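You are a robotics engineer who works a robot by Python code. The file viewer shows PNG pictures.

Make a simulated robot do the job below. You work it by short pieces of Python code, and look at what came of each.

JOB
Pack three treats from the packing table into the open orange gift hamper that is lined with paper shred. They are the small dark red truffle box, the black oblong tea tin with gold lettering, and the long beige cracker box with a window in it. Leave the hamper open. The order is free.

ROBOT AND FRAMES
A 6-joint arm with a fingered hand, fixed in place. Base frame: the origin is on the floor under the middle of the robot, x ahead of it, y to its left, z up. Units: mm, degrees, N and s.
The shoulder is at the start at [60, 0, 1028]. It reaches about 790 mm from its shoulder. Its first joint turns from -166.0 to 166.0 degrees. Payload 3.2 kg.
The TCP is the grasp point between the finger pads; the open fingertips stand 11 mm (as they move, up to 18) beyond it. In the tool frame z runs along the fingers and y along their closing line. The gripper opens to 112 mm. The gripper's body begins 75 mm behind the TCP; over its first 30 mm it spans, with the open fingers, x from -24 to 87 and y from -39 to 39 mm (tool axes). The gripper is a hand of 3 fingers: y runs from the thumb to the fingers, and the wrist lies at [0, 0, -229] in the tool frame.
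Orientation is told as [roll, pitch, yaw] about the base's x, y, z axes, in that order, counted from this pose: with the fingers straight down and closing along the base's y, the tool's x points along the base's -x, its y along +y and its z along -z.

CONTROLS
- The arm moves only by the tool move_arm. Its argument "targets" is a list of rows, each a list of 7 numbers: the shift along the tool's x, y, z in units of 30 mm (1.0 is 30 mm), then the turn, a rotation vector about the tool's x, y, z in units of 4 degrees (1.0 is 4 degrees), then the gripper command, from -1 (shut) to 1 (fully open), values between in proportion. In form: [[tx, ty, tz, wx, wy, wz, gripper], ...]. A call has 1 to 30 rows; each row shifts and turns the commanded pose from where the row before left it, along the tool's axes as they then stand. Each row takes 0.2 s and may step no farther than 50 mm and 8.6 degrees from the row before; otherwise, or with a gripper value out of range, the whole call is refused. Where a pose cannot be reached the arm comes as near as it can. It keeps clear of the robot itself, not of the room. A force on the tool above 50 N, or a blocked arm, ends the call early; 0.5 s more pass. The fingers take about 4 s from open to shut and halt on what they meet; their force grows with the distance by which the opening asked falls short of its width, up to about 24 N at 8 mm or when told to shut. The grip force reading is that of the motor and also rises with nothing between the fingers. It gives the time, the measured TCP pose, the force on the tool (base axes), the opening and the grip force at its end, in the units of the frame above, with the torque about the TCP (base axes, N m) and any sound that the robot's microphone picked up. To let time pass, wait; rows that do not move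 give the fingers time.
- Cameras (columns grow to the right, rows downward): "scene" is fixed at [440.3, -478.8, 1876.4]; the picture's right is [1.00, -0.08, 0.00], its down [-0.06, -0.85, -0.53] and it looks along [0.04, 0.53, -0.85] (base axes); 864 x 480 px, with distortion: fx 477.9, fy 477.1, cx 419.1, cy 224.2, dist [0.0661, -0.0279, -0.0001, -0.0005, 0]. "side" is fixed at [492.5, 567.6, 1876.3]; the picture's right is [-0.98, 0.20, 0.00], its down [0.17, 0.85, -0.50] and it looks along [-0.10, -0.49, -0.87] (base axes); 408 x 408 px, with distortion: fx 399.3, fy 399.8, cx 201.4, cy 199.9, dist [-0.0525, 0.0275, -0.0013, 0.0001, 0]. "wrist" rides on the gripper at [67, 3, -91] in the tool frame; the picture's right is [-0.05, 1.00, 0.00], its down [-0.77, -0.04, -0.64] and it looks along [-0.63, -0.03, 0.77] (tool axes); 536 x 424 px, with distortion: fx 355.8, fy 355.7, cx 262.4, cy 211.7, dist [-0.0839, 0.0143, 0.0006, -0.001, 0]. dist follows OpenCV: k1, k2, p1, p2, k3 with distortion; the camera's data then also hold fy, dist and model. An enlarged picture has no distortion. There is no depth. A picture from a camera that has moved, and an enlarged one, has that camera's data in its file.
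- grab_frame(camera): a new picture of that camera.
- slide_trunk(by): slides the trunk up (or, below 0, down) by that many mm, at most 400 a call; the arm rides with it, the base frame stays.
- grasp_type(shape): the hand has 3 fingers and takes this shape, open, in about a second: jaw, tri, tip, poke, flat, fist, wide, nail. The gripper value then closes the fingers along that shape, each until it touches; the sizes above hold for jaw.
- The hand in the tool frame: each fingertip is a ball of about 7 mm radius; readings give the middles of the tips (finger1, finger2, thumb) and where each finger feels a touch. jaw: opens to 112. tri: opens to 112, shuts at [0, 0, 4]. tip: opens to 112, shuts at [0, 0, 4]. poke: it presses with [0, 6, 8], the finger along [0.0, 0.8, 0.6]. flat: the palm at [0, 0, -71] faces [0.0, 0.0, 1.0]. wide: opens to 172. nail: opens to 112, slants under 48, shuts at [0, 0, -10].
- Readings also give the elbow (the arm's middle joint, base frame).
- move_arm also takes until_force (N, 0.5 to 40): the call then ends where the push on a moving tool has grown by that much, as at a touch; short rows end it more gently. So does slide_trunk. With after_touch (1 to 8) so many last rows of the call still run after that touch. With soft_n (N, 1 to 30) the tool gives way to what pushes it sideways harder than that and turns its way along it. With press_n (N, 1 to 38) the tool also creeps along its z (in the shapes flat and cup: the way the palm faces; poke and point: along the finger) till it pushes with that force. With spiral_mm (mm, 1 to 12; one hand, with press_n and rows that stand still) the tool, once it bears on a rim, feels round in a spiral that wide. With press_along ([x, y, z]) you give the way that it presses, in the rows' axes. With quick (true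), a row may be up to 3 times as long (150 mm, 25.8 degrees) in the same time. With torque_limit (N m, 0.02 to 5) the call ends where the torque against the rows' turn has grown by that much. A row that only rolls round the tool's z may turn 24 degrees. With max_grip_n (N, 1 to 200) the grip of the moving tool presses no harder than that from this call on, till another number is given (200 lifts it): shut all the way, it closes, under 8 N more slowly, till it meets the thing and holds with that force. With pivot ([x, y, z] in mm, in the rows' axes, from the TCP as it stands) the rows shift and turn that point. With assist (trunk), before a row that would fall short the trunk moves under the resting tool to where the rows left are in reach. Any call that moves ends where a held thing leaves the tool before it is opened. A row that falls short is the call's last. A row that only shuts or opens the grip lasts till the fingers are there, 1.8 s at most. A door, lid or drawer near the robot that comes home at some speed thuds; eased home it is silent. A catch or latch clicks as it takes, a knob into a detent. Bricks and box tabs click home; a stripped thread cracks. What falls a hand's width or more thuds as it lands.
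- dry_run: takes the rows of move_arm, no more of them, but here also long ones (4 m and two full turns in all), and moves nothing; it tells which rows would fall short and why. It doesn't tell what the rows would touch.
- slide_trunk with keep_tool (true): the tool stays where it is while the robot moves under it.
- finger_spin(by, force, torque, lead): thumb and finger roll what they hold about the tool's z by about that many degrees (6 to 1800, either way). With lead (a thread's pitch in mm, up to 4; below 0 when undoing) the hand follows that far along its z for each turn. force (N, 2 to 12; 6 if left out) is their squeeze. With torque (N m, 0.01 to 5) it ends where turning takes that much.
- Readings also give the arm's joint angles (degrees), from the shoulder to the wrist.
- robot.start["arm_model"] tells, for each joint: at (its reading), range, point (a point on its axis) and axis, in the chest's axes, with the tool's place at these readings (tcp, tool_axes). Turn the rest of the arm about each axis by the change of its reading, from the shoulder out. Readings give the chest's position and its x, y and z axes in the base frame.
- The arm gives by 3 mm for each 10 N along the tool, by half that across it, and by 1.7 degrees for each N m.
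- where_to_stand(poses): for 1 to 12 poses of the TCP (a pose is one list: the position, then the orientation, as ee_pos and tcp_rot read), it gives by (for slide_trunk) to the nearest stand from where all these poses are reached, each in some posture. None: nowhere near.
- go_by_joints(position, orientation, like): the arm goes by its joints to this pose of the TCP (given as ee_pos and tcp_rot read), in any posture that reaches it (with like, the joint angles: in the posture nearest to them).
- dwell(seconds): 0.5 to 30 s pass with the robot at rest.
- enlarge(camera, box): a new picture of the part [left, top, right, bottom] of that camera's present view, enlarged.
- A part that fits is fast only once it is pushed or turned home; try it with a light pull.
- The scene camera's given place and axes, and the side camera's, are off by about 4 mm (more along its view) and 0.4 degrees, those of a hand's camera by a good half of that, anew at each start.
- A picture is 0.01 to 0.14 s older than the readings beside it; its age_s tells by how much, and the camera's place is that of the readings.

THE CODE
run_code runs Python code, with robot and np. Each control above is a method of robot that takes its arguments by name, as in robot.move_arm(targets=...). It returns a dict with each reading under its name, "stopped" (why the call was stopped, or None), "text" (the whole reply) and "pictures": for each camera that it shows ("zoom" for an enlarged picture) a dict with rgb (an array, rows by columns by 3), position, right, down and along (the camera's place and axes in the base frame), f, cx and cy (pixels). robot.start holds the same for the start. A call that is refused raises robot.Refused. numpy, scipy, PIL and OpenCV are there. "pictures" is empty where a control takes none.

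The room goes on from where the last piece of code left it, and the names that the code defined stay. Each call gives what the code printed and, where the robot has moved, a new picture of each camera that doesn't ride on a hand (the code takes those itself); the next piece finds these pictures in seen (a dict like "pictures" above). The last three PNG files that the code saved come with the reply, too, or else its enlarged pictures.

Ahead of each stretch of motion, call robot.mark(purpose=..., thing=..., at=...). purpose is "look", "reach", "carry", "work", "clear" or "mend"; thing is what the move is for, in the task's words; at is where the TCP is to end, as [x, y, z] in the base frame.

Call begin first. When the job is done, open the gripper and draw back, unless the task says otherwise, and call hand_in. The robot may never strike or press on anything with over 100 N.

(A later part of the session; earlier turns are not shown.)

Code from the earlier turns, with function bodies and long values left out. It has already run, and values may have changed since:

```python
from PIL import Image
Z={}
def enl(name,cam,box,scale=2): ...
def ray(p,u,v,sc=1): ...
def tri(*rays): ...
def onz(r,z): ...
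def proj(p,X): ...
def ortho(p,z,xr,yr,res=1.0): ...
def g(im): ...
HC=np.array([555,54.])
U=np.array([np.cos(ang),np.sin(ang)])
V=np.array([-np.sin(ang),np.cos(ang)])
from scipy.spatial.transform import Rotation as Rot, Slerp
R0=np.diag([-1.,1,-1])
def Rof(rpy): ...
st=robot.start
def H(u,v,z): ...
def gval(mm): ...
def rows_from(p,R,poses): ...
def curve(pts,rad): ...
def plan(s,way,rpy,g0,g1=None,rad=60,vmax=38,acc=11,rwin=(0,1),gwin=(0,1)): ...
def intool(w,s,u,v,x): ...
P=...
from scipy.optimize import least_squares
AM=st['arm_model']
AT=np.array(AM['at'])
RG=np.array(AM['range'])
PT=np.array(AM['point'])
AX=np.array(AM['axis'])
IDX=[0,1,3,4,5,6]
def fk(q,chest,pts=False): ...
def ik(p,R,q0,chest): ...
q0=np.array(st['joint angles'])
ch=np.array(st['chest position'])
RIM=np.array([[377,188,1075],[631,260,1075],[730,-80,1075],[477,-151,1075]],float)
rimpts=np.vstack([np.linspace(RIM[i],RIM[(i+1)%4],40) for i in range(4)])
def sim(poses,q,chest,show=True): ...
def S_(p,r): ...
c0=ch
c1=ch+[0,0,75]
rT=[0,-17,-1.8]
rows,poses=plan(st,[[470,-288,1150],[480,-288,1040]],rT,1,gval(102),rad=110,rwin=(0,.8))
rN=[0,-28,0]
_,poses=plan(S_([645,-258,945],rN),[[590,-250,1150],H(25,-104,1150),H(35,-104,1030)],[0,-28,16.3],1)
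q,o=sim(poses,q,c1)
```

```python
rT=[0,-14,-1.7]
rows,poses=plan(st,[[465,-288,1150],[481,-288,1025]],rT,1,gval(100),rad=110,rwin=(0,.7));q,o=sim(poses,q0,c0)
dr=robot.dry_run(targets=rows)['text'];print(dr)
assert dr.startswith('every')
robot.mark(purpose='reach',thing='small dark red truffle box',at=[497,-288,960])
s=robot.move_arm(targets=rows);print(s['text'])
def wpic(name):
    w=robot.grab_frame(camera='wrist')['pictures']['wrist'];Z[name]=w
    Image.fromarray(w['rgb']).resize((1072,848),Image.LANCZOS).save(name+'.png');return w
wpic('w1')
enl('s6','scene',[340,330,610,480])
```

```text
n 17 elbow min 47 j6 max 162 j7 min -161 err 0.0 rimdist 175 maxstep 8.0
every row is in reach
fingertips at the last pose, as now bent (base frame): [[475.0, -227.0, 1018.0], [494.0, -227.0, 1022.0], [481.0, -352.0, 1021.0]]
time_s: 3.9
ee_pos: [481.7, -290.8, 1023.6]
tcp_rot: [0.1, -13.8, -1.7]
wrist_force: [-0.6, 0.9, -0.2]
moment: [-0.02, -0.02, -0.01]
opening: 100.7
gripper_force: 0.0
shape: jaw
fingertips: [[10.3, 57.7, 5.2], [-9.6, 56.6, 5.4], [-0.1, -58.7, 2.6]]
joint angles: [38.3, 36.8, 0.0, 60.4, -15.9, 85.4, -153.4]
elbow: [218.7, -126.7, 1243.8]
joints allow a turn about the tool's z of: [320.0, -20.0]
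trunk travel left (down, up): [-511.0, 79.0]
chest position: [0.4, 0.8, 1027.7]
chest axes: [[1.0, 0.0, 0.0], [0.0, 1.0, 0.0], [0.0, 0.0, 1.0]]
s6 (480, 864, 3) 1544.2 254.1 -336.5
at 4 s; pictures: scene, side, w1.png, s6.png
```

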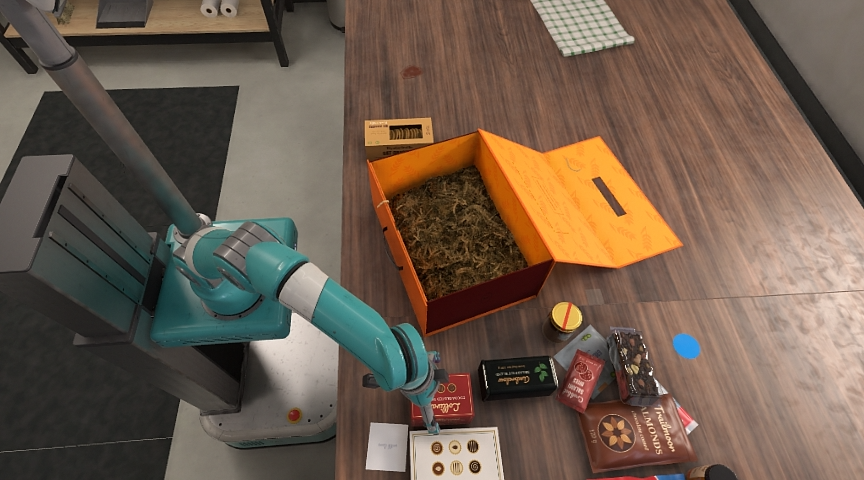

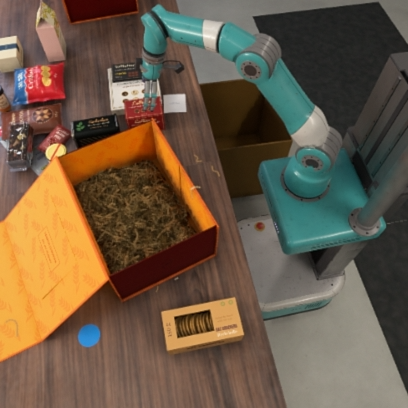

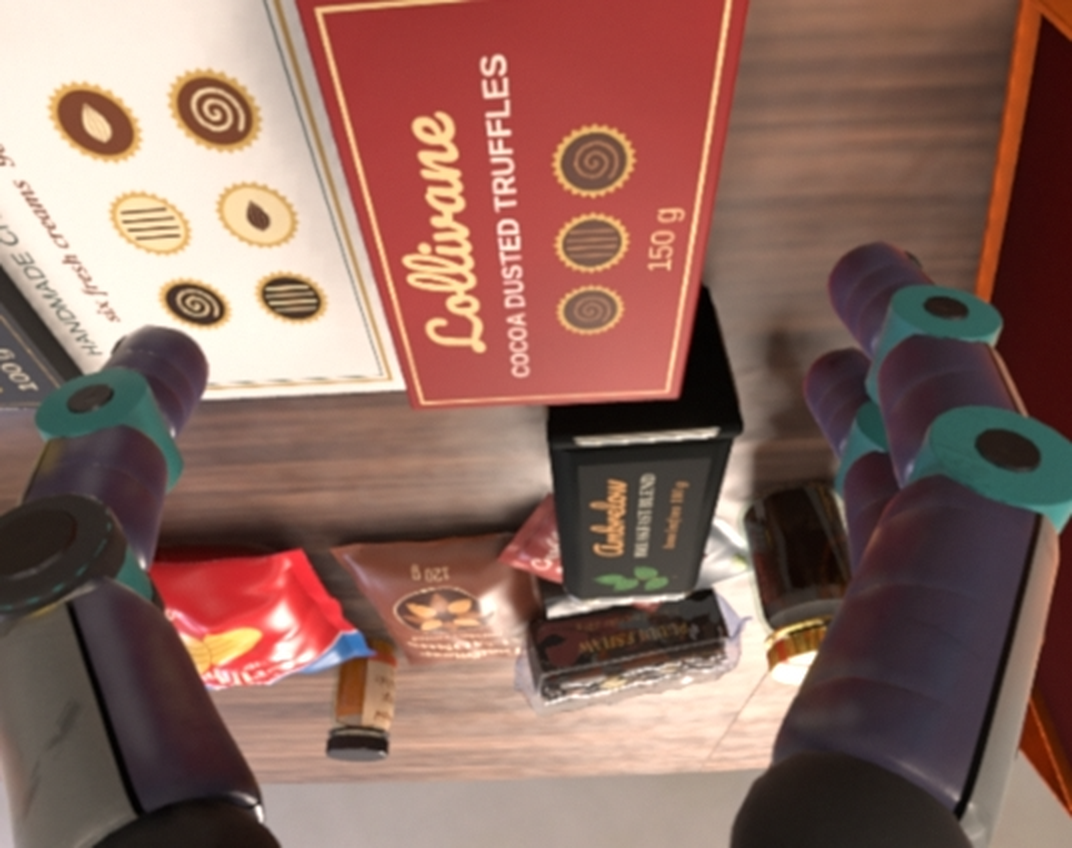

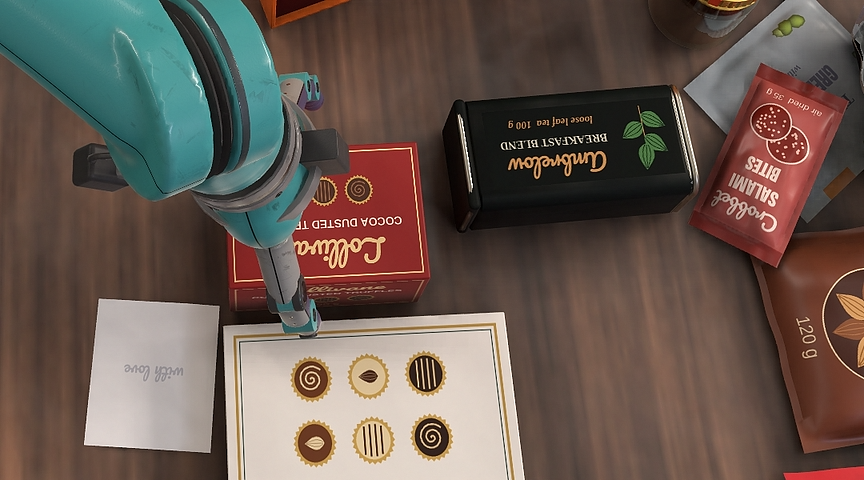

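```python
w=Z['w1']
for a,b,c in [((386,143),(450,474),(678,399)),((399,277),(437,345),(412,408)),((256,192),(616,406),(594,160)),((327,190),(525,418),(590,309)),((472,312),(351,413),(405,391)),((401,437),(444,300),(195,303)),((283,443),(578,285),(95,122))]:
    r=[ray(Z['s1'],*a),ray(Z['d1'],*b,2),ray(w,*c,2)]
    X2=tri(*r[:2])[0];print(X2,tri(*r),onz(r[2],X2[2]),onz(r[2],X2[2]-3))
print('tin',onz(ray(w,547,440,2),966),onz(ray(w,743,428,2),966),onz(ray(w,566,596,2),966),onz(ray(w,698,590,2),966))
```

```text
[ 554.2 -252.7  978.1] (array([ 553.6, -252.5,  975.3]), [1.7, 3.9, 2.4]) [ 546.6 -252.6  978.1] [ 550.4 -251.8  975.1]
[ 551.5 -326.   982.1] (array([ 551. , -326.5,  976.8]), [2.2, 5.2, 3.6]) [ 538.8 -322.8  982.1] [ 542.5 -323.8  979.1]
[ 477.4 -275.   981.3] (array([ 476.2, -275.5,  977.8]), [1.8, 4.5, 3.1]) [ 470.2 -275.6  981.3] [ 472.1 -275.3  978.3]
[ 517.7 -276.7  980.2] (array([ 516.8, -276.8,  976.5]), [2.0, 4.7, 3.1]) [ 509.1 -276.4  980.2] [ 512.  -276.2  977.2]
[ 597.5 -339.5  933.3] (array([ 597.2, -340.7,  929.9]), [3.6, 4.9, 2.1]) [ 590.1 -339.7  933.3] [ 593.7 -340.7  930.3]
[ 547.8 -400.2  936.2] (array([ 547.1, -401. ,  931. ]), [2.7, 5.7, 3.5]) [ 538.  -394.6  936.2] [ 540.7 -396.7  933.2]
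[ 483.4 -398.3  935.7] (array([ 482.3, -398.6,  931.8]), [2.7, 5.6, 3.2]) [ 477.  -393.6  935.7] [ 478.5 -395.6  932.7]
tin [ 579.3 -289.   966. ] [ 578.7 -227.2  966. ] [ 704.  -286.3  966. ] [ 704.8 -225.8  966. ]
at 4 s; pictures: none, as the robot has not moved
```

```python
rows,poses=plan(s,[[495,-288,953]],rT,gval(100),gval(94),vmax=22,acc=8)
s=robot.move_arm(targets=rows);print(s['text'])
if s['stopped'] is None and np.linalg.norm(s['wrist_force'])<4:
    s=robot.move_arm(targets=[[0,0,0,0,0,0,-1]],max_grip_n=14);print(s['text'])
wpic('w2')
```

```text
time_s: 5.6
ee_pos: [495.2, -285.7, 953.5]
tcp_rot: [-0.2, -14.1, -1.5]
wrist_force: [0.7, 0.2, -0.1]
moment: [0.02, 0.02, -0.03]
opening: 93.7
gripper_force: 0.1
shape: jaw
fingertips: [[9.6, 53.6, 3.7], [-10.3, 53.6, 4.1], [-0.3, -54.6, 5.0]]
joint angles: [36.8, 40.1, 0.0, 69.9, -9.5, 68.8, -148.2]
elbow: [231.4, -129.1, 1231.7]
joints allow a turn about the tool's z of: [320.0, -20.0]
trunk travel left (down, up): [-511.0, 79.0]
chest position: [0.4, 0.8, 1027.7]
chest axes: [[1.0, 0.0, 0.0], [0.0, 1.0, 0.0], [0.0, 0.0, 1.0]]
time_s: 7.4
ee_pos: [495.3, -285.6, 953.2]
tcp_rot: [-0.2, -14.1, -1.5]
wrist_force: [0.0, -0.2, -0.3]
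mean force: [-0.06, 0.35, 0.15]
moment: [0.05, -0.05, 0.0]
opening: 67.5
gripper_force: 14.2
shape: jaw
fingertips: [[10.6, 39.5, 4.0], [-9.9, 39.9, 3.7], [-0.3, -44.4, 3.1]]
touch: [[10.1, 34.8, 3.8], [-10.3, 36.3, 3.3], [-0.3, -38.5, 2.4]]
joint angles: [36.8, 40.1, 0.0, 69.9, -9.5, 68.8, -148.2]
elbow: [231.4, -129.1, 1231.7]
joints allow a turn about the tool's z of: [320.0, -20.0]
trunk travel left (down, up): [-511.0, 79.0]
chest position: [0.4, 0.8, 1027.7]
chest axes: [[1.0, 0.0, -0.0001], [0.0, 1.0, 0.0], [0.0001, 0.0, 1.0]]
at 7 s; pictures: scene, side, w2.png
```

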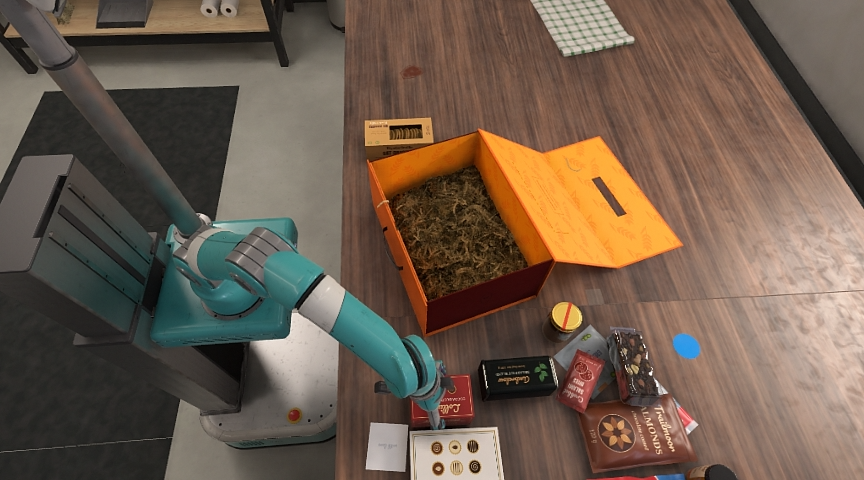

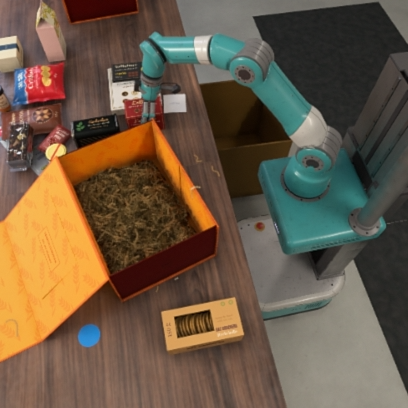

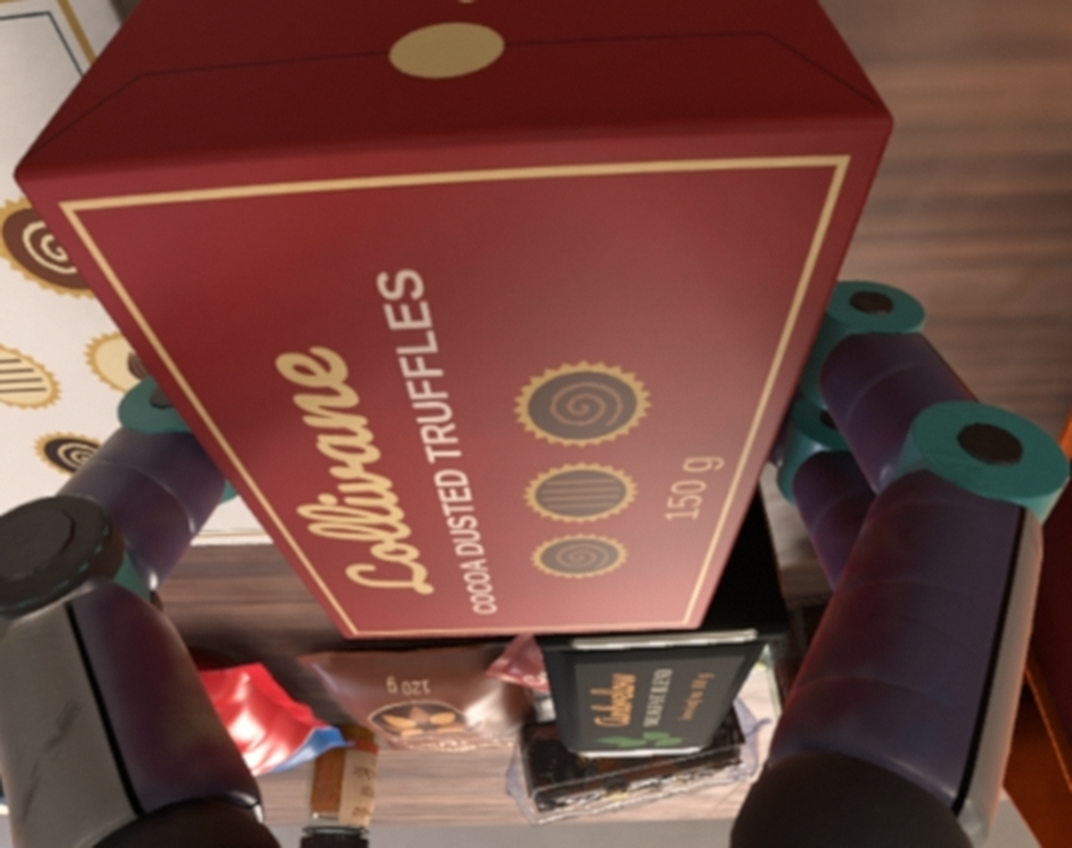

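```python
def now():
    r=robot.grab_frame(camera='wrist');return r
r=now();print(r.keys())
HC=np.array([553.5,54.5])
tgt=H(48,2,1008)
robot.mark(purpose='carry',thing='small dark red truffle box',at=[float(x) for x in tgt.round()])
s=robot.slide_trunk(by=75);print(s['text'])
assert s['stopped'] is None and s['opening']>60
rH=[0,-14,16.3]
rows,poses=plan(s,[[490,-280,1160],H(40,2,1160),H(48,2,1030)],rH,-1,rad=[70,60],rwin=(.1,.8))
q,o=sim(poses,np.array(s['joint angles']),np.array(s['chest position']))
assert o[:,10].max()<.5 and o[:,6].min()>25
s=robot.move_arm(targets=rows);print(s['text'])
wpic('w3');enl('d5','side',[60,110,240,290])
```

```text
dict_keys(['stopped', 'text', 'taken', 'pictures'])
time_s: 8.9
ee_pos: [496.5, -285.6, 1029.3]
tcp_rot: [-0.2, -14.1, -1.5]
wrist_force: [0.5, 0.1, -1.2]
moment: [0.01, 0.02, -0.02]
opening: 66.9
gripper_force: 14.5
shape: jaw
fingertips: [[10.6, 39.5, 4.0], [-9.9, 39.9, 3.7], [-0.3, -44.4, 3.1]]
touch: [[10.2, 35.1, 4.1], [-10.1, 34.8, 4.1], [0.2, -38.5, 3.1]]
joint angles: [36.7, 40.3, 0.0, 69.5, -9.6, 68.9, -148.2]
elbow: [232.1, -132.3, 1304.0]
trunk travel left (down, up): [-586.0, 4.0]
chest position: [0.9, 0.1, 1102.4]
chest axes: [[1.0, 0.0, -0.0001], [0.0, 1.0, 0.0], [0.0001, 0.0, 1.0]]
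n 19 elbow min 42 j6 max 101 j7 min -154 err 0.0 rimdist 164 maxstep 10.0
time_s: 13.0
ee_pos: [597.8, 68.4, 1029.7]
tcp_rot: [0.0, -13.9, 16.2]
wrist_force: [0.3, -0.5, -2.4]
moment: [0.01, 0.02, 0.01]
opening: 66.8
gripper_force: 13.5
shape: jaw
fingertips: [[9.9, 38.8, 3.7], [-9.9, 39.9, 3.7], [-0.3, -44.4, 3.1]]
touch: [[10.1, 35.7, 4.5], [-9.8, 35.2, 4.1], [-0.6, -39.7, 3.2]]
joint angles: [-6.3, 43.6, 0.0, 63.2, -16.6, 70.1, -120.3]
elbow: [288.4, 27.4, 1294.9]
joints allow a turn about the tool's z of: [290.0, -50.0]
trunk travel left (down, up): [-586.0, 4.0]
chest position: [1.0, 0.2, 1102.4]
chest axes: [[1.0, 0.0, -0.0002], [0.0, 1.0, -0.0001], [0.0002, 0.0001, 1.0]]
d5 (408, 408, 3) 897.8 320.7 203.3
at 13 s; pictures: scene, side, w3.png, d5.png
```

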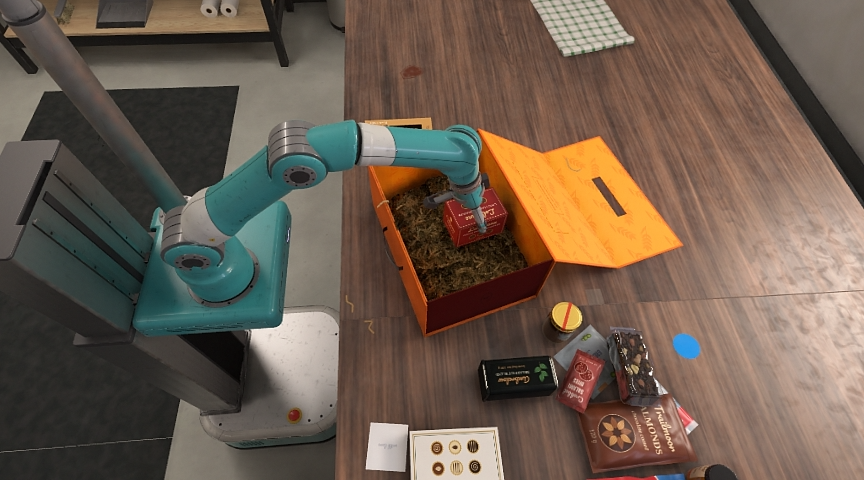

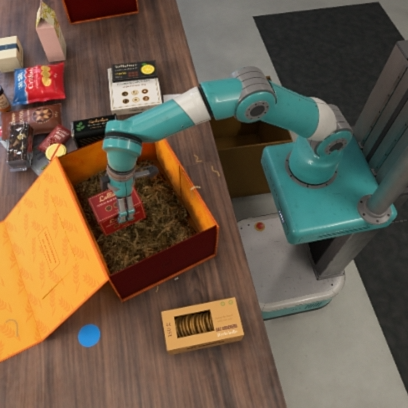

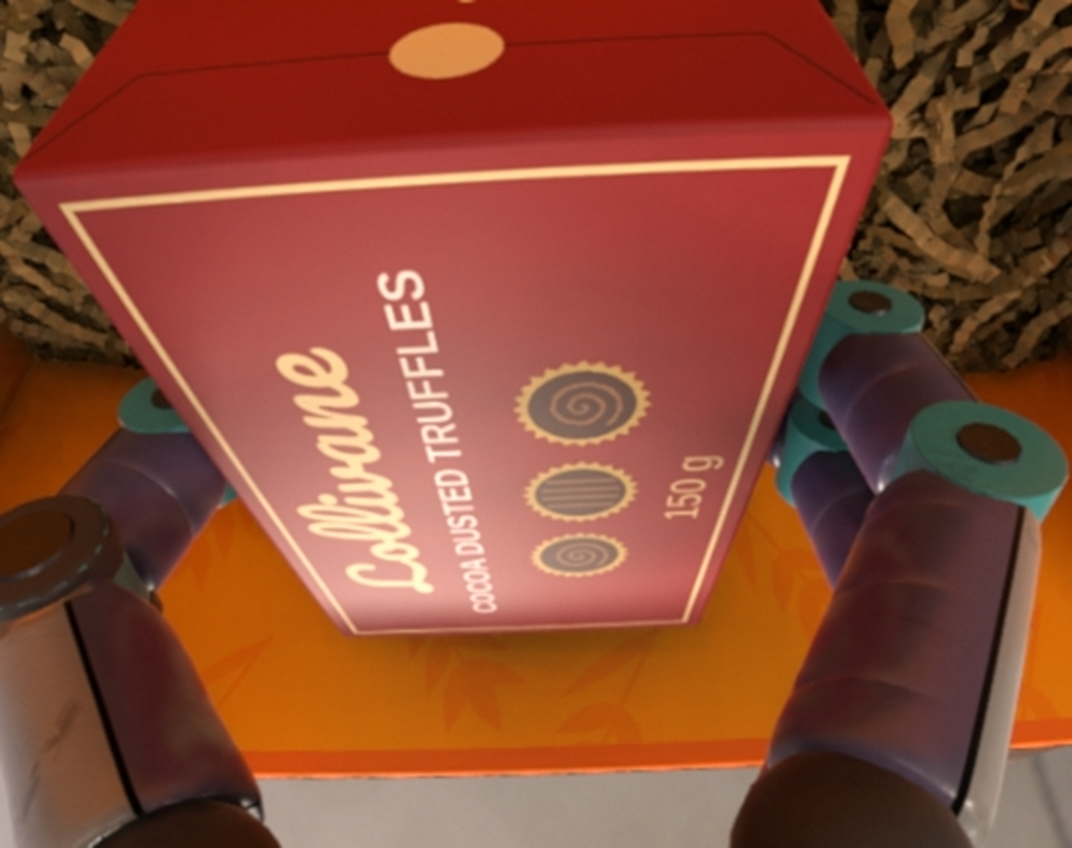

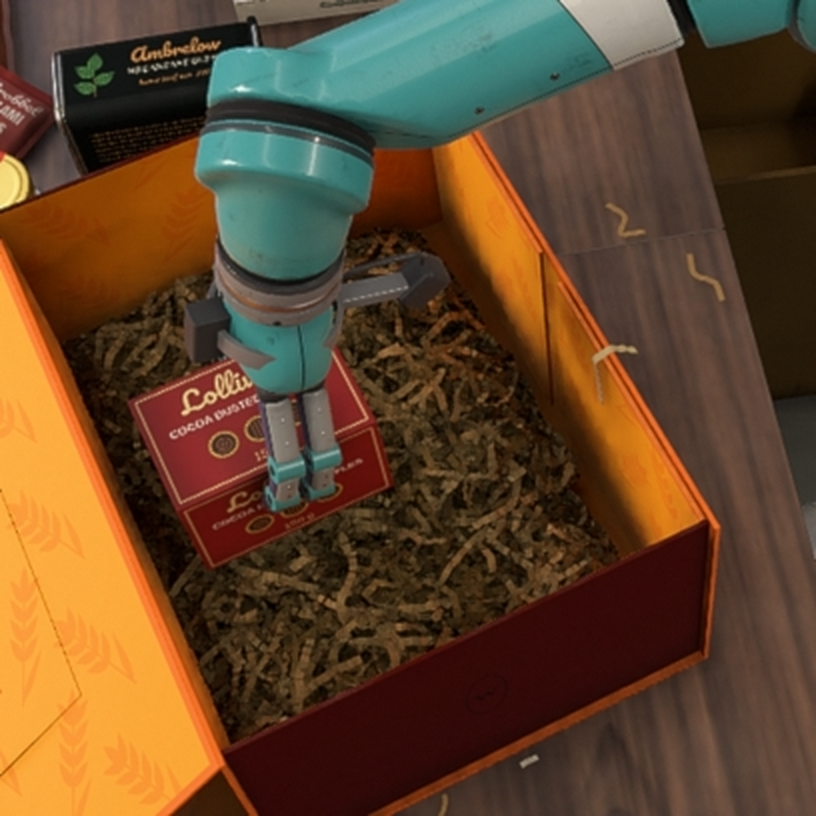

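```python
def down_rows(s,step,n,gv=-1):
    R=Rof(s['tcp_rot']);t=R.T@np.array([0,0,-step])/30
    return [[*map(float,t),0,0,0,gv]]*n
s=robot.move_arm(targets=down_rows(s,4,15),until_force=2.5);print(s['text'])
wpic('w4');enl('d6','side',[60,110,240,290]);enl('s7','scene',[340,150,610,300])
```

```text
time_s: 15.0
ee_pos: [598.8, 69.9, 1009.8]
tcp_rot: [0.0, -13.9, 16.2]
wrist_force: [-1.0, 0.1, 0.4]
moment: [-0.01, -0.01, 0.01]
opening: 66.8
gripper_force: 14.6
shape: jaw
fingertips: [[9.9, 38.8, 3.7], [-9.9, 39.9, 3.7], [-0.3, -44.4, 3.1]]
touch: [[10.4, 35.1, 4.5], [-9.9, 34.2, 4.3], [-0.2, -39.6, 3.1]]
joint angles: [-6.3, 44.7, 0.0, 65.6, -15.0, 65.7, -119.1]
elbow: [292.1, 22.7, 1288.6]
joints allow a turn about the tool's z of: [290.0, -50.0]
trunk travel left (down, up): [-586.0, 4.0]
chest position: [0.7, 0.2, 1102.4]
chest axes: [[1.0, 0.0, 0.0001], [0.0, 1.0, -0.0001], [-0.0001, 0.0001, 1.0]]
stopped in row 7: the force on the tool changed by as much as was asked; the commanded pose now lies on the row's line, as far along as the tool got
d6 (408, 408, 3) 897.8 320.7 203.3
s7 (480, 864, 3) 1530.2 255.3 237.2
at 15 s; pictures: scene, side, w4.png, d6.png, s7.png
```

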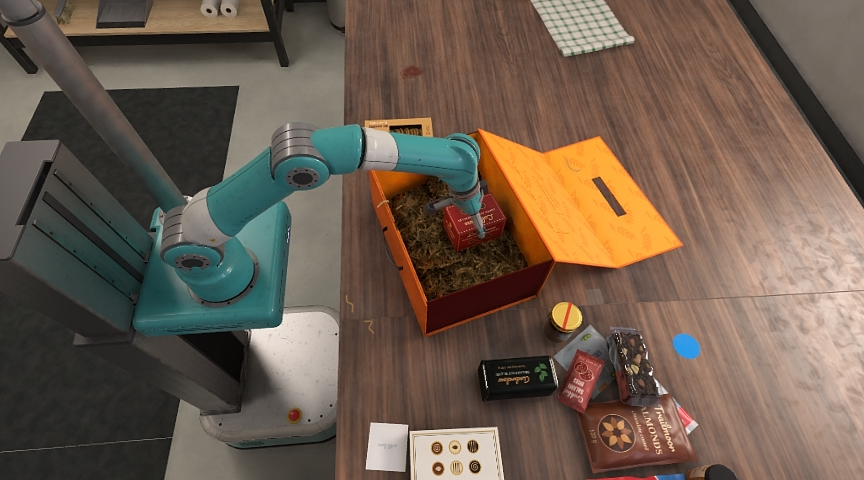

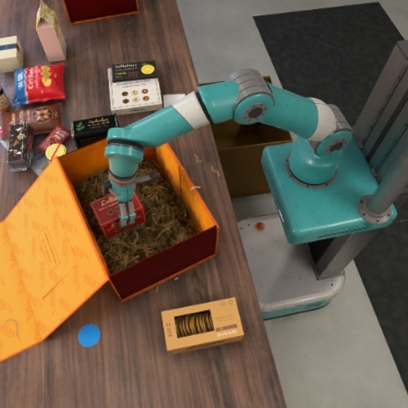

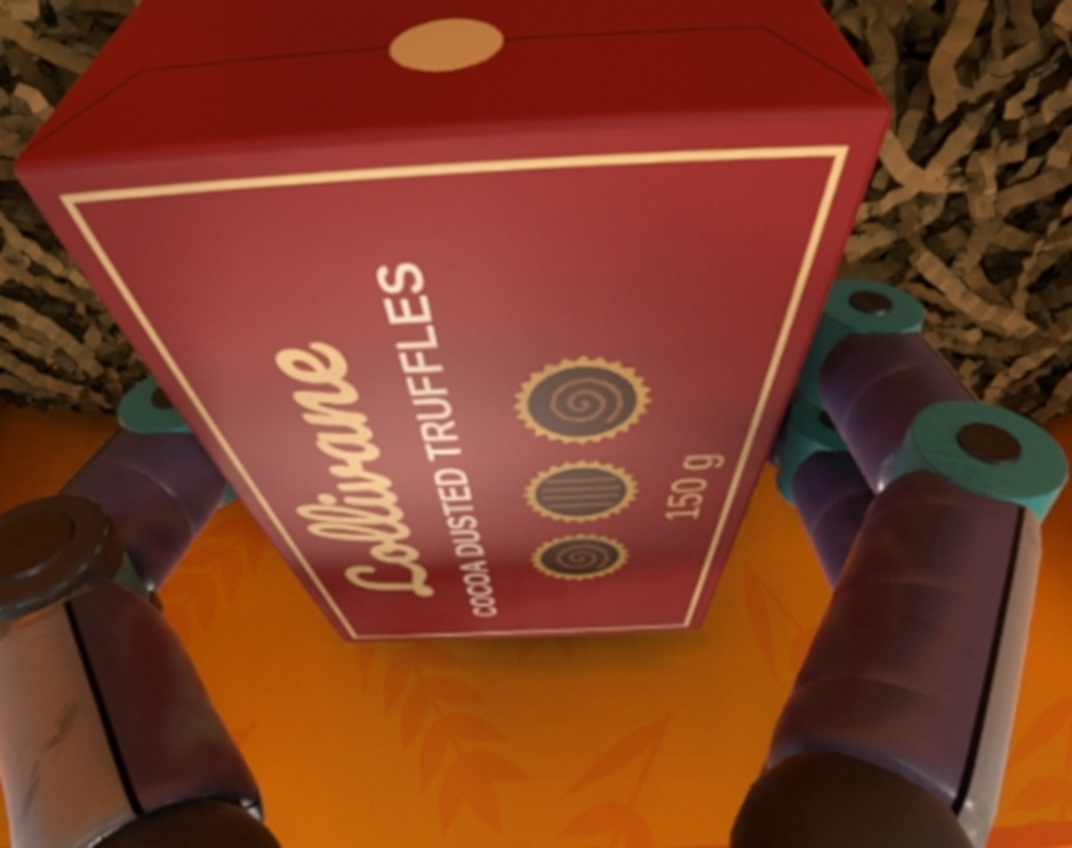

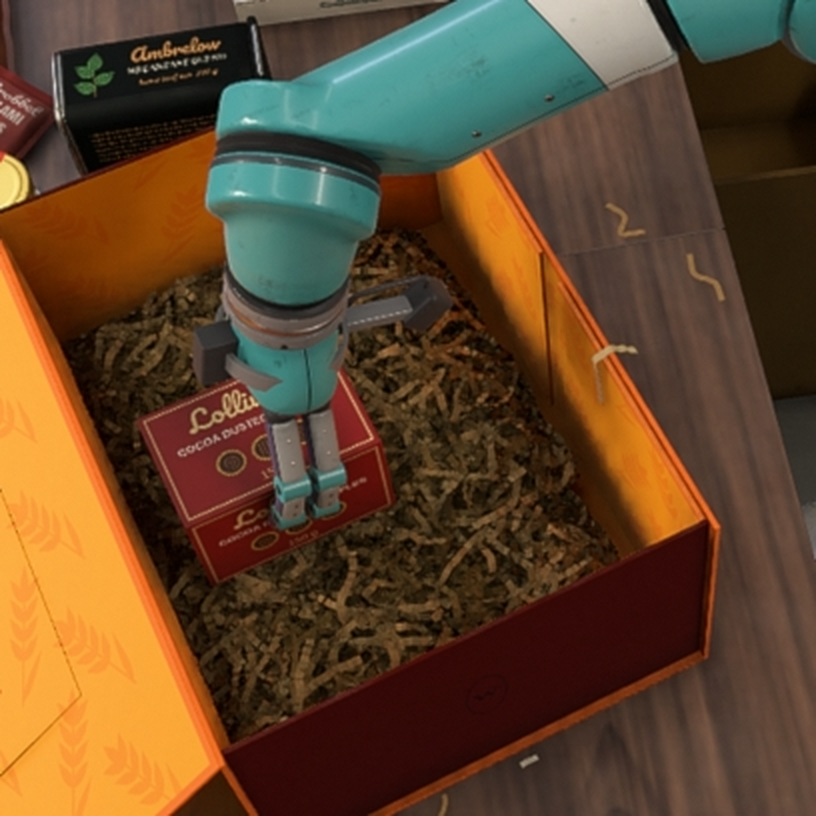

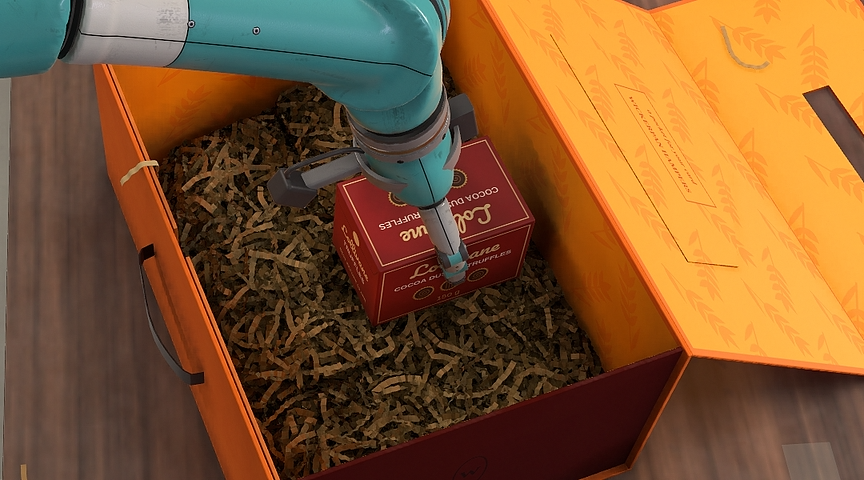

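```python
rN=[0,-24,0.3]
robot.mark(purpose='clear',thing='small dark red truffle box',at=[float(x) for x in s['ee_pos']])
s=robot.move_arm(targets=[[0,0,0,0,0,0,gval(92)]]);print(s['text'])
assert s['opening']>84
rows,poses=plan(s,[H(35,2,1135),[590,-258,1135],[620,-258,1008]],rN,gval(92),rad=[65,60],rwin=(.15,.85))
q,o=sim(poses,np.array(s['joint angles']),np.array(s['chest position']));print(o[:,:3].round().tolist())
assert o[:,10].max()<.5 and o[:,6].min()>22
dr=robot.dry_run(targets=rows)['text'];print(dr);assert dr.startswith('every')
robot.mark(purpose='reach',thing='black oblong tea tin',at=[644,-258,942])
s=robot.move_arm(targets=rows);print(s['text'])
wpic('w5');enl('s8','scene',[340,150,610,300]);enl('s9','scene',[400,300,670,450])
```

```text
time_s: 16.3
ee_pos: [599.2, 70.8, 1008.4]
tcp_rot: [0.0, -13.9, 16.2]
wrist_force: [-0.4, 0.8, -0.2]
mean force: [-0.2, -0.11, 0.16]
moment: [0.01, -0.02, -0.02]
opening: 90.2
gripper_force: 0.0
shape: jaw
fingertips: [[9.7, 53.3, 4.0], [-10.0, 51.7, 3.7], [-0.3, -54.7, 3.2]]
joint angles: [-6.3, 44.8, 0.0, 65.7, -15.0, 65.5, -119.1]
elbow: [292.1, 22.7, 1288.6]
joints allow a turn about the tool's z of: [290.0, -50.0]
trunk travel left (down, up): [-586.0, 4.0]
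chest position: [0.8, 0.2, 1102.4]
chest axes: [[1.0, 0.0, 0.0], [0.0, 1.0, -0.0001], [0.0, 0.0001, 1.0]]
n 18 elbow min 34 j6 max 92 j7 min -147 err 0.0 rimdist 147 maxstep 8.0
[[599.0, 71.0, 1015.0], [597.0, 70.0, 1031.0], [594.0, 69.0, 1059.0], [591.0, 65.0, 1094.0], [588.0, 45.0, 1124.0], [587.0, 11.0, 1135.0], [588.0, -25.0, 1135.0], [588.0, -62.0, 1135.0], [588.0, -98.0, 1135.0], [589.0, -134.0, 1135.0], [589.0, -170.0, 1135.0], [590.0, -207.0, 1135.0], [593.0, -240.0, 1123.0], [600.0, -257.0, 1092.0], [608.0, -258.0, 1057.0], [615.0, -258.0, 1030.0], [619.0, -258.0, 1014.0], [620.0, -258.0, 1008.0]]
every row is in reach
fingertips at the last pose, as now bent (base frame): [[612.0, -206.0, 1000.0], [630.0, -207.0, 1008.0], [621.0, -313.0, 1005.0]]
time_s: 20.3
ee_pos: [619.0, -258.0, 1008.1]
tcp_rot: [0.3, -24.2, 0.2]
wrist_force: [-0.2, -0.3, -1.0]
moment: [-0.01, -0.02, -0.01]
opening: 90.2
gripper_force: 0.2
shape: jaw
fingertips: [[9.7, 53.3, 4.0], [-10.2, 52.9, 3.9], [-0.3, -54.7, 3.2]]
joint angles: [29.1, 58.4, 0.0, 41.7, -5.4, 69.8, -143.5]
elbow: [295.1, -131.5, 1228.4]
joints allow a turn about the tool's z of: [310.0, -30.0]
trunk travel left (down, up): [-586.0, 4.0]
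chest position: [0.8, 0.1, 1102.4]
chest axes: [[1.0, 0.0, 0.0], [0.0, 1.0, 0.0], [0.0, 0.0, 1.0]]
s8 (480, 864, 3) 1530.2 255.3 237.2
s9 (480, 864, 3) 1544.2 63.7 -241.5
at 20 s; pictures: scene, side, w5.png, s8.png, s9.png
```

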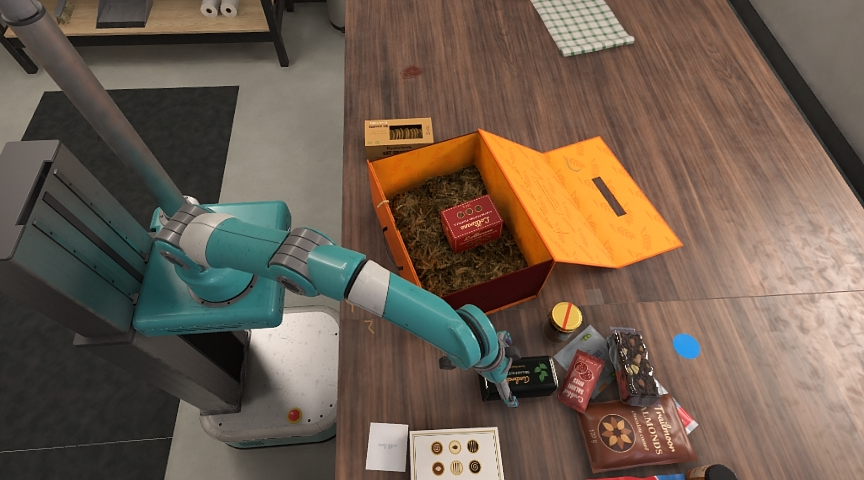

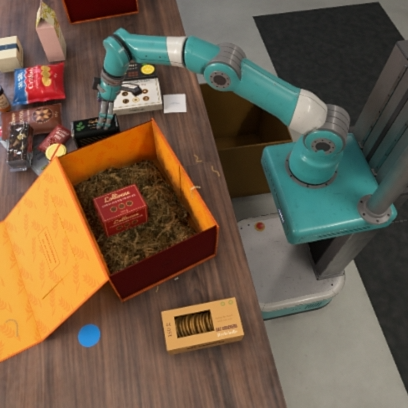

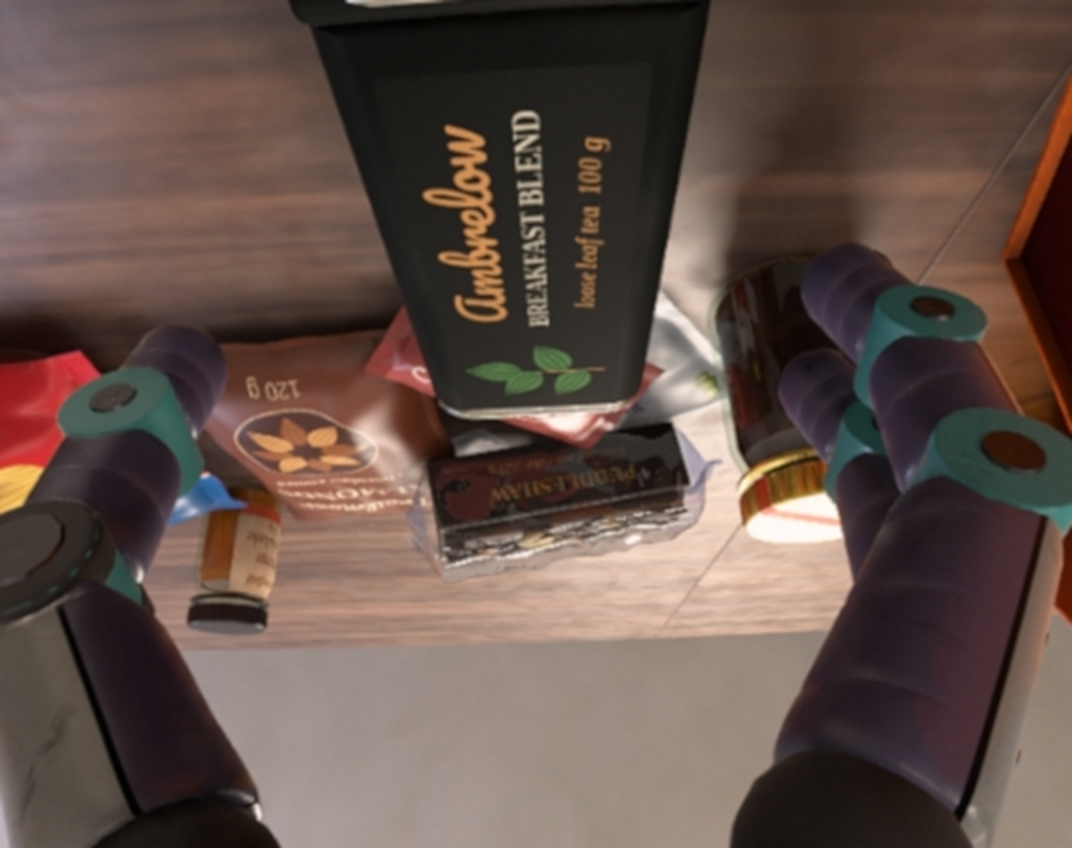

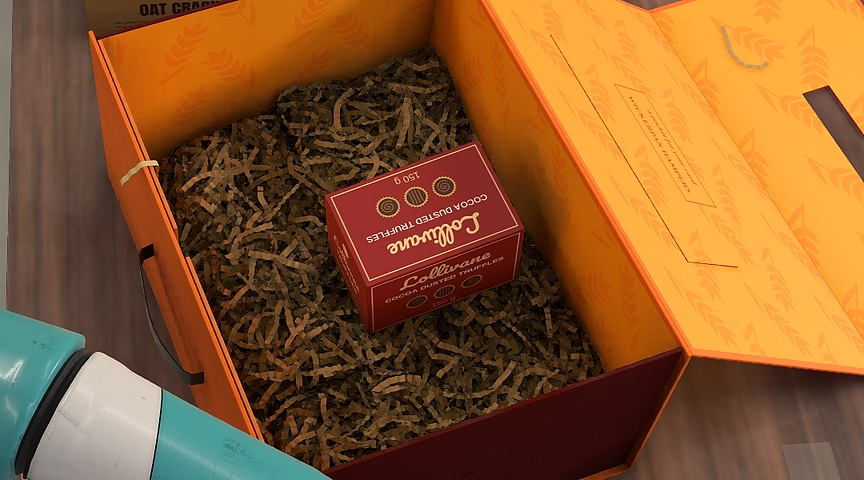

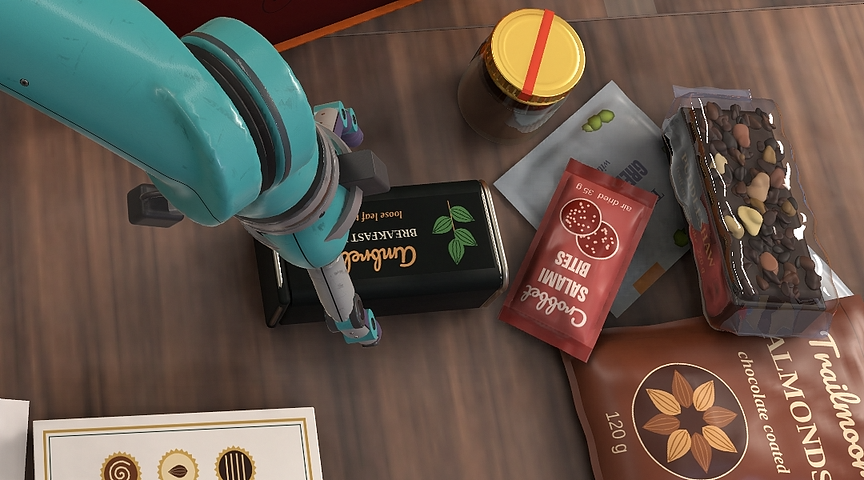

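```python
w=Z['w5']
for a,b in [((592,136),(604,368)),((615,295),(467,371)),((250,238),(525,111)),((515,216),(539,326))]:
    print(tri(ray(Z['s5'],*a),ray(w,*b,2)))
for uv in [(315,32),(705,10),(440,402),(641,385)]: print(onz(ray(w,*uv,2),960))
for uv in [(145,122),(185,397),(680,85),(742,350),(138,160),(168,350),(700,110),(742,325)]: print(onz(ray(Z['s5'],*uv),963))
enl('d7','side',[60,110,240,290])
```

```text
(array([ 685.5, -238.3,  966.4]), [0.4, 0.4])
(array([ 683. , -275. ,  967.1]), [0.3, 0.3])
(array([ 600.7, -256.1,  967.1]), [0.6, 0.6])
(array([ 663.5, -255.4,  966.9]), [0.3, 0.3])
[ 588.8 -288.9  960. ]
[ 588.4 -228.2  960. ]
[ 712.7 -287.   960. ]
[ 706.9 -225.9  960. ]
[ 581.2 -225.6  963. ]
[ 581.1 -288.9  963. ]
[ 709.9 -226.5  963. ]
[ 710.8 -288.3  963. ]
[ 578.2 -234.4  963. ]
[ 578.8 -278.3  963. ]
[ 713.4 -232.8  963. ]
[ 712.  -282.7  963. ]
d7 (408, 408, 3) 897.8 320.7 203.3
at 20 s; pictures: d7.png
```

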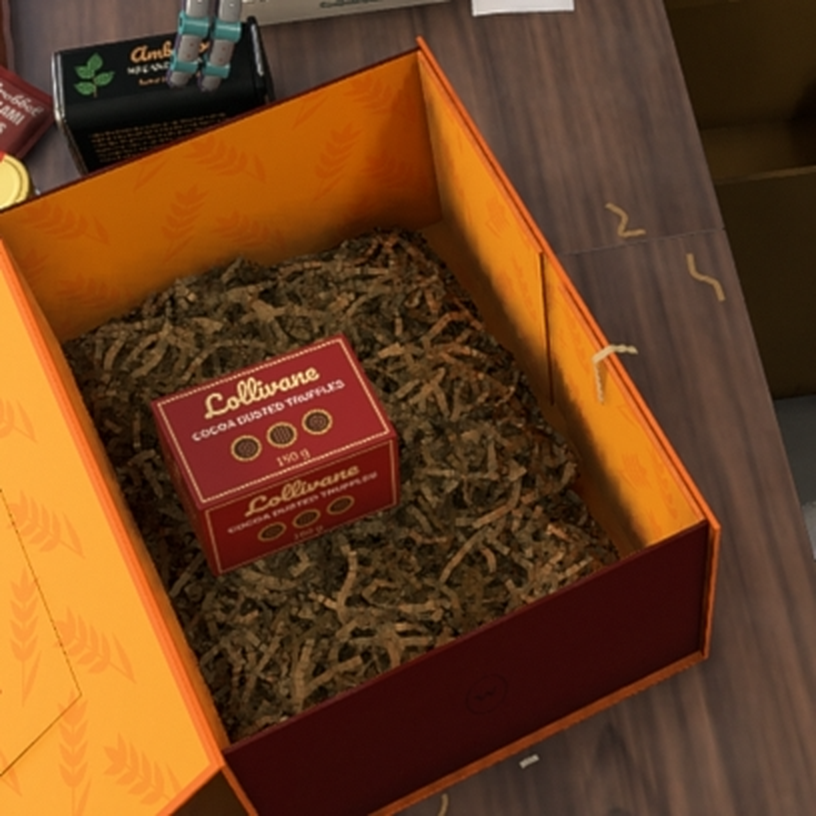

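```python
def uv_(X): d=np.array(X[:2])-HC;return np.array([d@U,d@V,X[2]]).round(1)
for a,b in [((324,196),(396,434)),((478,140),(202,509)),((524,226),(152,400)),((365,286),(343,334))]:
    X,e=tri(ray(Z['s8'],*a),ray(Z['d7'],*b,2));print('truffle',uv_(X),e)
for X in RIM: print('rim',uv_(X))
print('hamper far right bottom (wrist)',uv_(onz(ray(w,1005,259,2),900)))
rows,poses=plan(s,[[643,-257.5,941]],[0,-24,0.5],gval(92),gval(86),vmax=22,acc=8)
q,o=sim(poses,np.array(s['joint angles']),np.array(s['chest position']))
assert o[:,10].max()<.5
s=robot.move_arm(targets=rows);print(s['text'])
if s['stopped'] is None and np.linalg.norm(s['wrist_force'])<4:
    s=robot.move_arm(targets=[[0,0,0,0,0,0,-1]],max_grip_n=16);print(s['text'])
wpic('w6')
```

```text
truffle [ -16.7   28.2 1025.5] [1.1, 1.1]
truffle [  93.5   27.8 1035.6] [0.1, 0.1]
truffle [  93.   -45.7 1036.7] [1.2, 1.2]
truffle [ -17.   -44.8 1024.4] [1.8, 1.8]
rim [-131.9  177.7 1075. ]
rim [ 132.1  175.5 1075. ]
rim [ 131.7 -178.6 1075. ]
rim [-131.1 -175.8 1075. ]
hamper far right bottom (wrist) [ 129.6 -178.6  900. ]
n 6 elbow min 31 j6 max 69 j7 min -143 err 0.0 rimdist 114 maxstep 4.0
time_s: 21.7
ee_pos: [643.1, -257.7, 940.5]
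tcp_rot: [-0.2, -24.1, 0.2]
wrist_force: [0.8, 0.0, -0.4]
moment: [0.01, 0.04, -0.01]
opening: 87.6
gripper_force: 0.1
shape: jaw
fingertips: [[10.0, 50.0, 5.1], [-10.0, 49.5, 4.7], [0.6, -51.6, 4.4]]
joint angles: [27.8, 71.6, 0.0, 29.0, -6.0, 68.6, -141.7]
elbow: [319.7, -134.7, 1162.3]
joints allow a turn about the tool's z of: [310.0, -30.0]
trunk travel left (down, up): [-586.0, 4.0]
chest position: [1.0, -0.0, 1102.4]
chest axes: [[1.0, 0.0, -0.0002], [0.0, 1.0, 0.0001], [0.0002, -0.0001, 1.0]]
time_s: 24.2
ee_pos: [643.1, -257.6, 940.5]
tcp_rot: [-0.3, -24.1, 0.4]
wrist_force: [-0.5, 0.1, -0.3]
mean force: [-0.07, 0.17, 0.1]
moment: [-0.04, 0.04, -0.03]
opening: 58.0
gripper_force: 15.9
shape: jaw
fingertips: [[10.4, 36.9, 3.4], [-9.9, 37.7, 4.2], [0.5, -34.9, 3.3]]
touch: [[10.1, 32.6, 4.6], [-10.1, 34.1, 5.2], [0.3, -31.3, 3.0]]
joint angles: [27.7, 71.5, 0.0, 29.3, -5.9, 68.3, -141.6]
elbow: [319.7, -134.7, 1162.3]
joints allow a turn about the tool's z of: [310.0, -30.0]
trunk travel left (down, up): [-586.0, 4.0]
chest position: [0.8, 0.2, 1102.4]
chest axes: [[1.0, 0.0, 0.0], [0.0, 1.0, -0.0001], [0.0, 0.0001, 1.0]]
at 24 s; pictures: scene, side, w6.png
```

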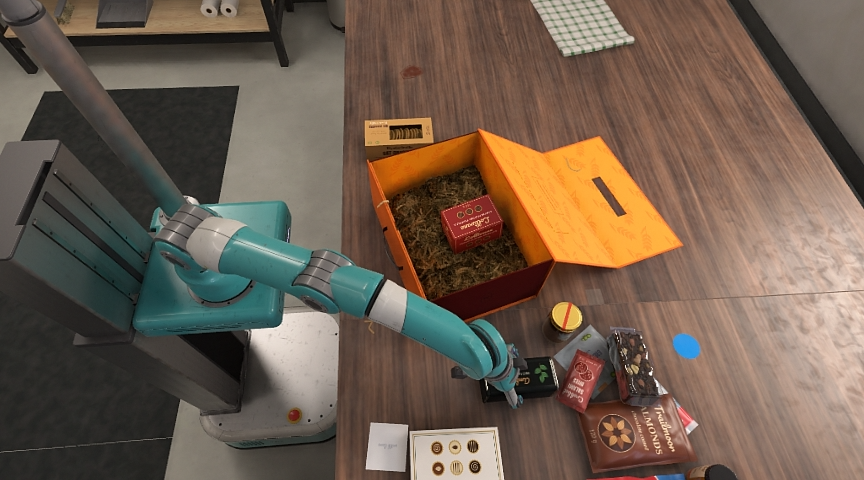

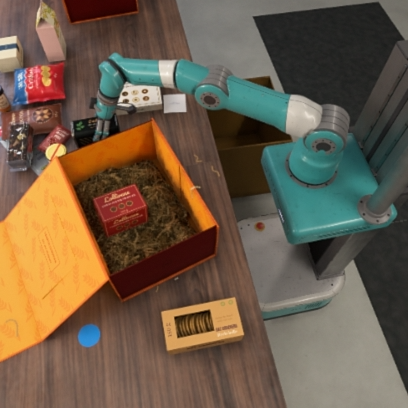

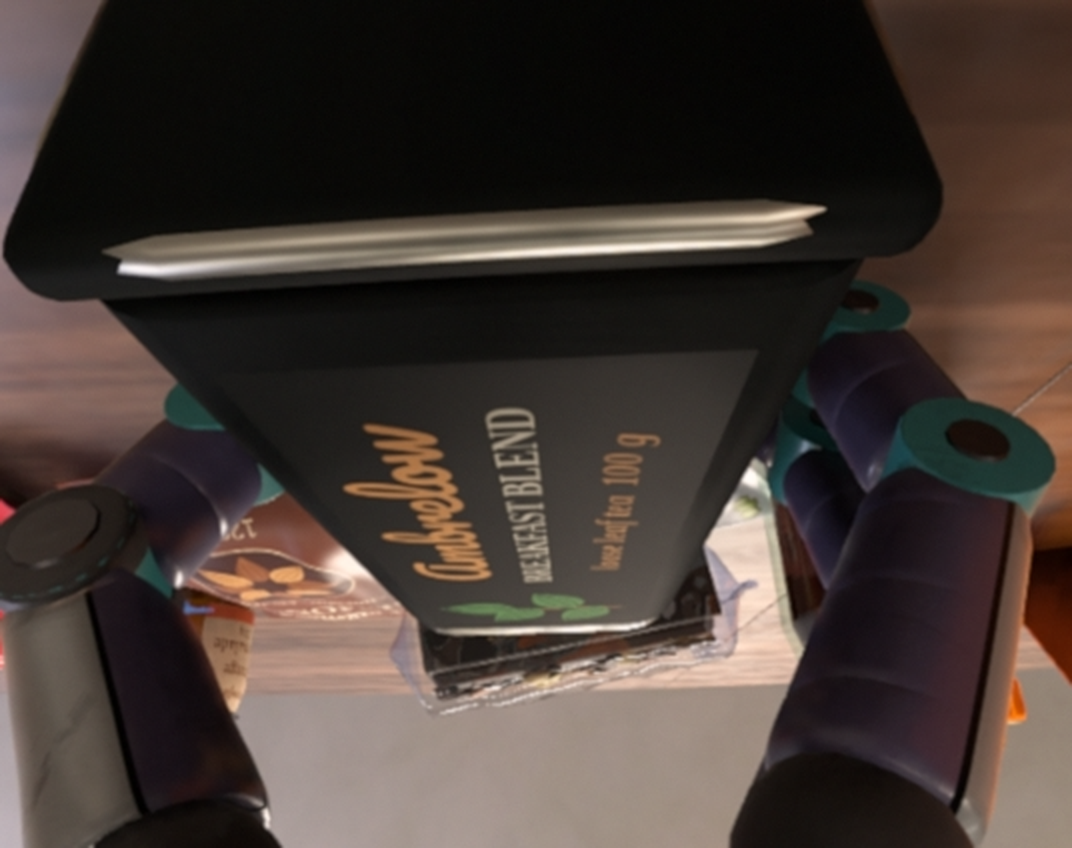

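```python
for a,b in [((335,183),(385,447)),((485,137),(186,527)),((534,219),(139,419)),((381,272),(0,0))]:
    X,e=tri(ray(Z['s7'],*a),ray(Z['d6'],*b,2));print('truffle held',uv_(X),e)
# inner rim edges from the scene camera at rim height
for z in (1070,1073):
  print(z,[uv_(onz(ray(Z['s8'],*p),z))[:2].tolist() for p in [(340,474),(680,349),(103,36),(170,220),(260,430),(683,347),(560,135)]])
print('scene only truffle',[uv_(onz(ray(Z['s8'],*p),z))[:2].tolist() for p,z in [((324,196),1021),((478,140),1032),((524,226),1032),((365,286),1021)]])
print('scene only held',[uv_(onz(ray(Z['s7'],*p),1032))[:2].tolist() for p in [(335,183),(485,137),(534,219),(381,272)]])
for uv,x in [((978,440),20),((1055,465),20),((53,535),11)]: print(intool(Z['w6'],s,*uv,x))
```

```text
truffle held [  -7.4   33.9 1028. ] [0.4, 0.4]
truffle held [ 103.1   31.4 1030. ] [1.9, 1.9]
truffle held [ 103.4  -40.8 1032.1] [1.2, 1.2]
truffle held [  11.  -145.8 1218.9] [72.5, 72.5]
1070 [[-92.5, -175.9], [126.5, -173.4], [-121.6, 174.5], [-127.1, 19.2], [-125.2, -134.6], [128.9, -172.8], [130.3, -8.1]]
1073 [[-93.1, -177.1], [125.1, -174.5], [-122.1, 172.2], [-127.7, 17.3], [-125.7, -135.9], [127.5, -174.0], [128.8, -9.8]]
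scene only truffle [[-16.5, 31.2], [94.8, 30.0], [93.7, -43.1], [-17.9, -42.6]]
scene only held [[-8.9, 31.7], [100.3, 30.6], [102.2, -40.5], [-7.3, -42.3]]
[ 20.   44.4 -37.8]
[ 20.   50.1 -41.8]
[ 11.  -53.8 -38. ]
at 24 s; pictures: none, as the robot has not moved
```

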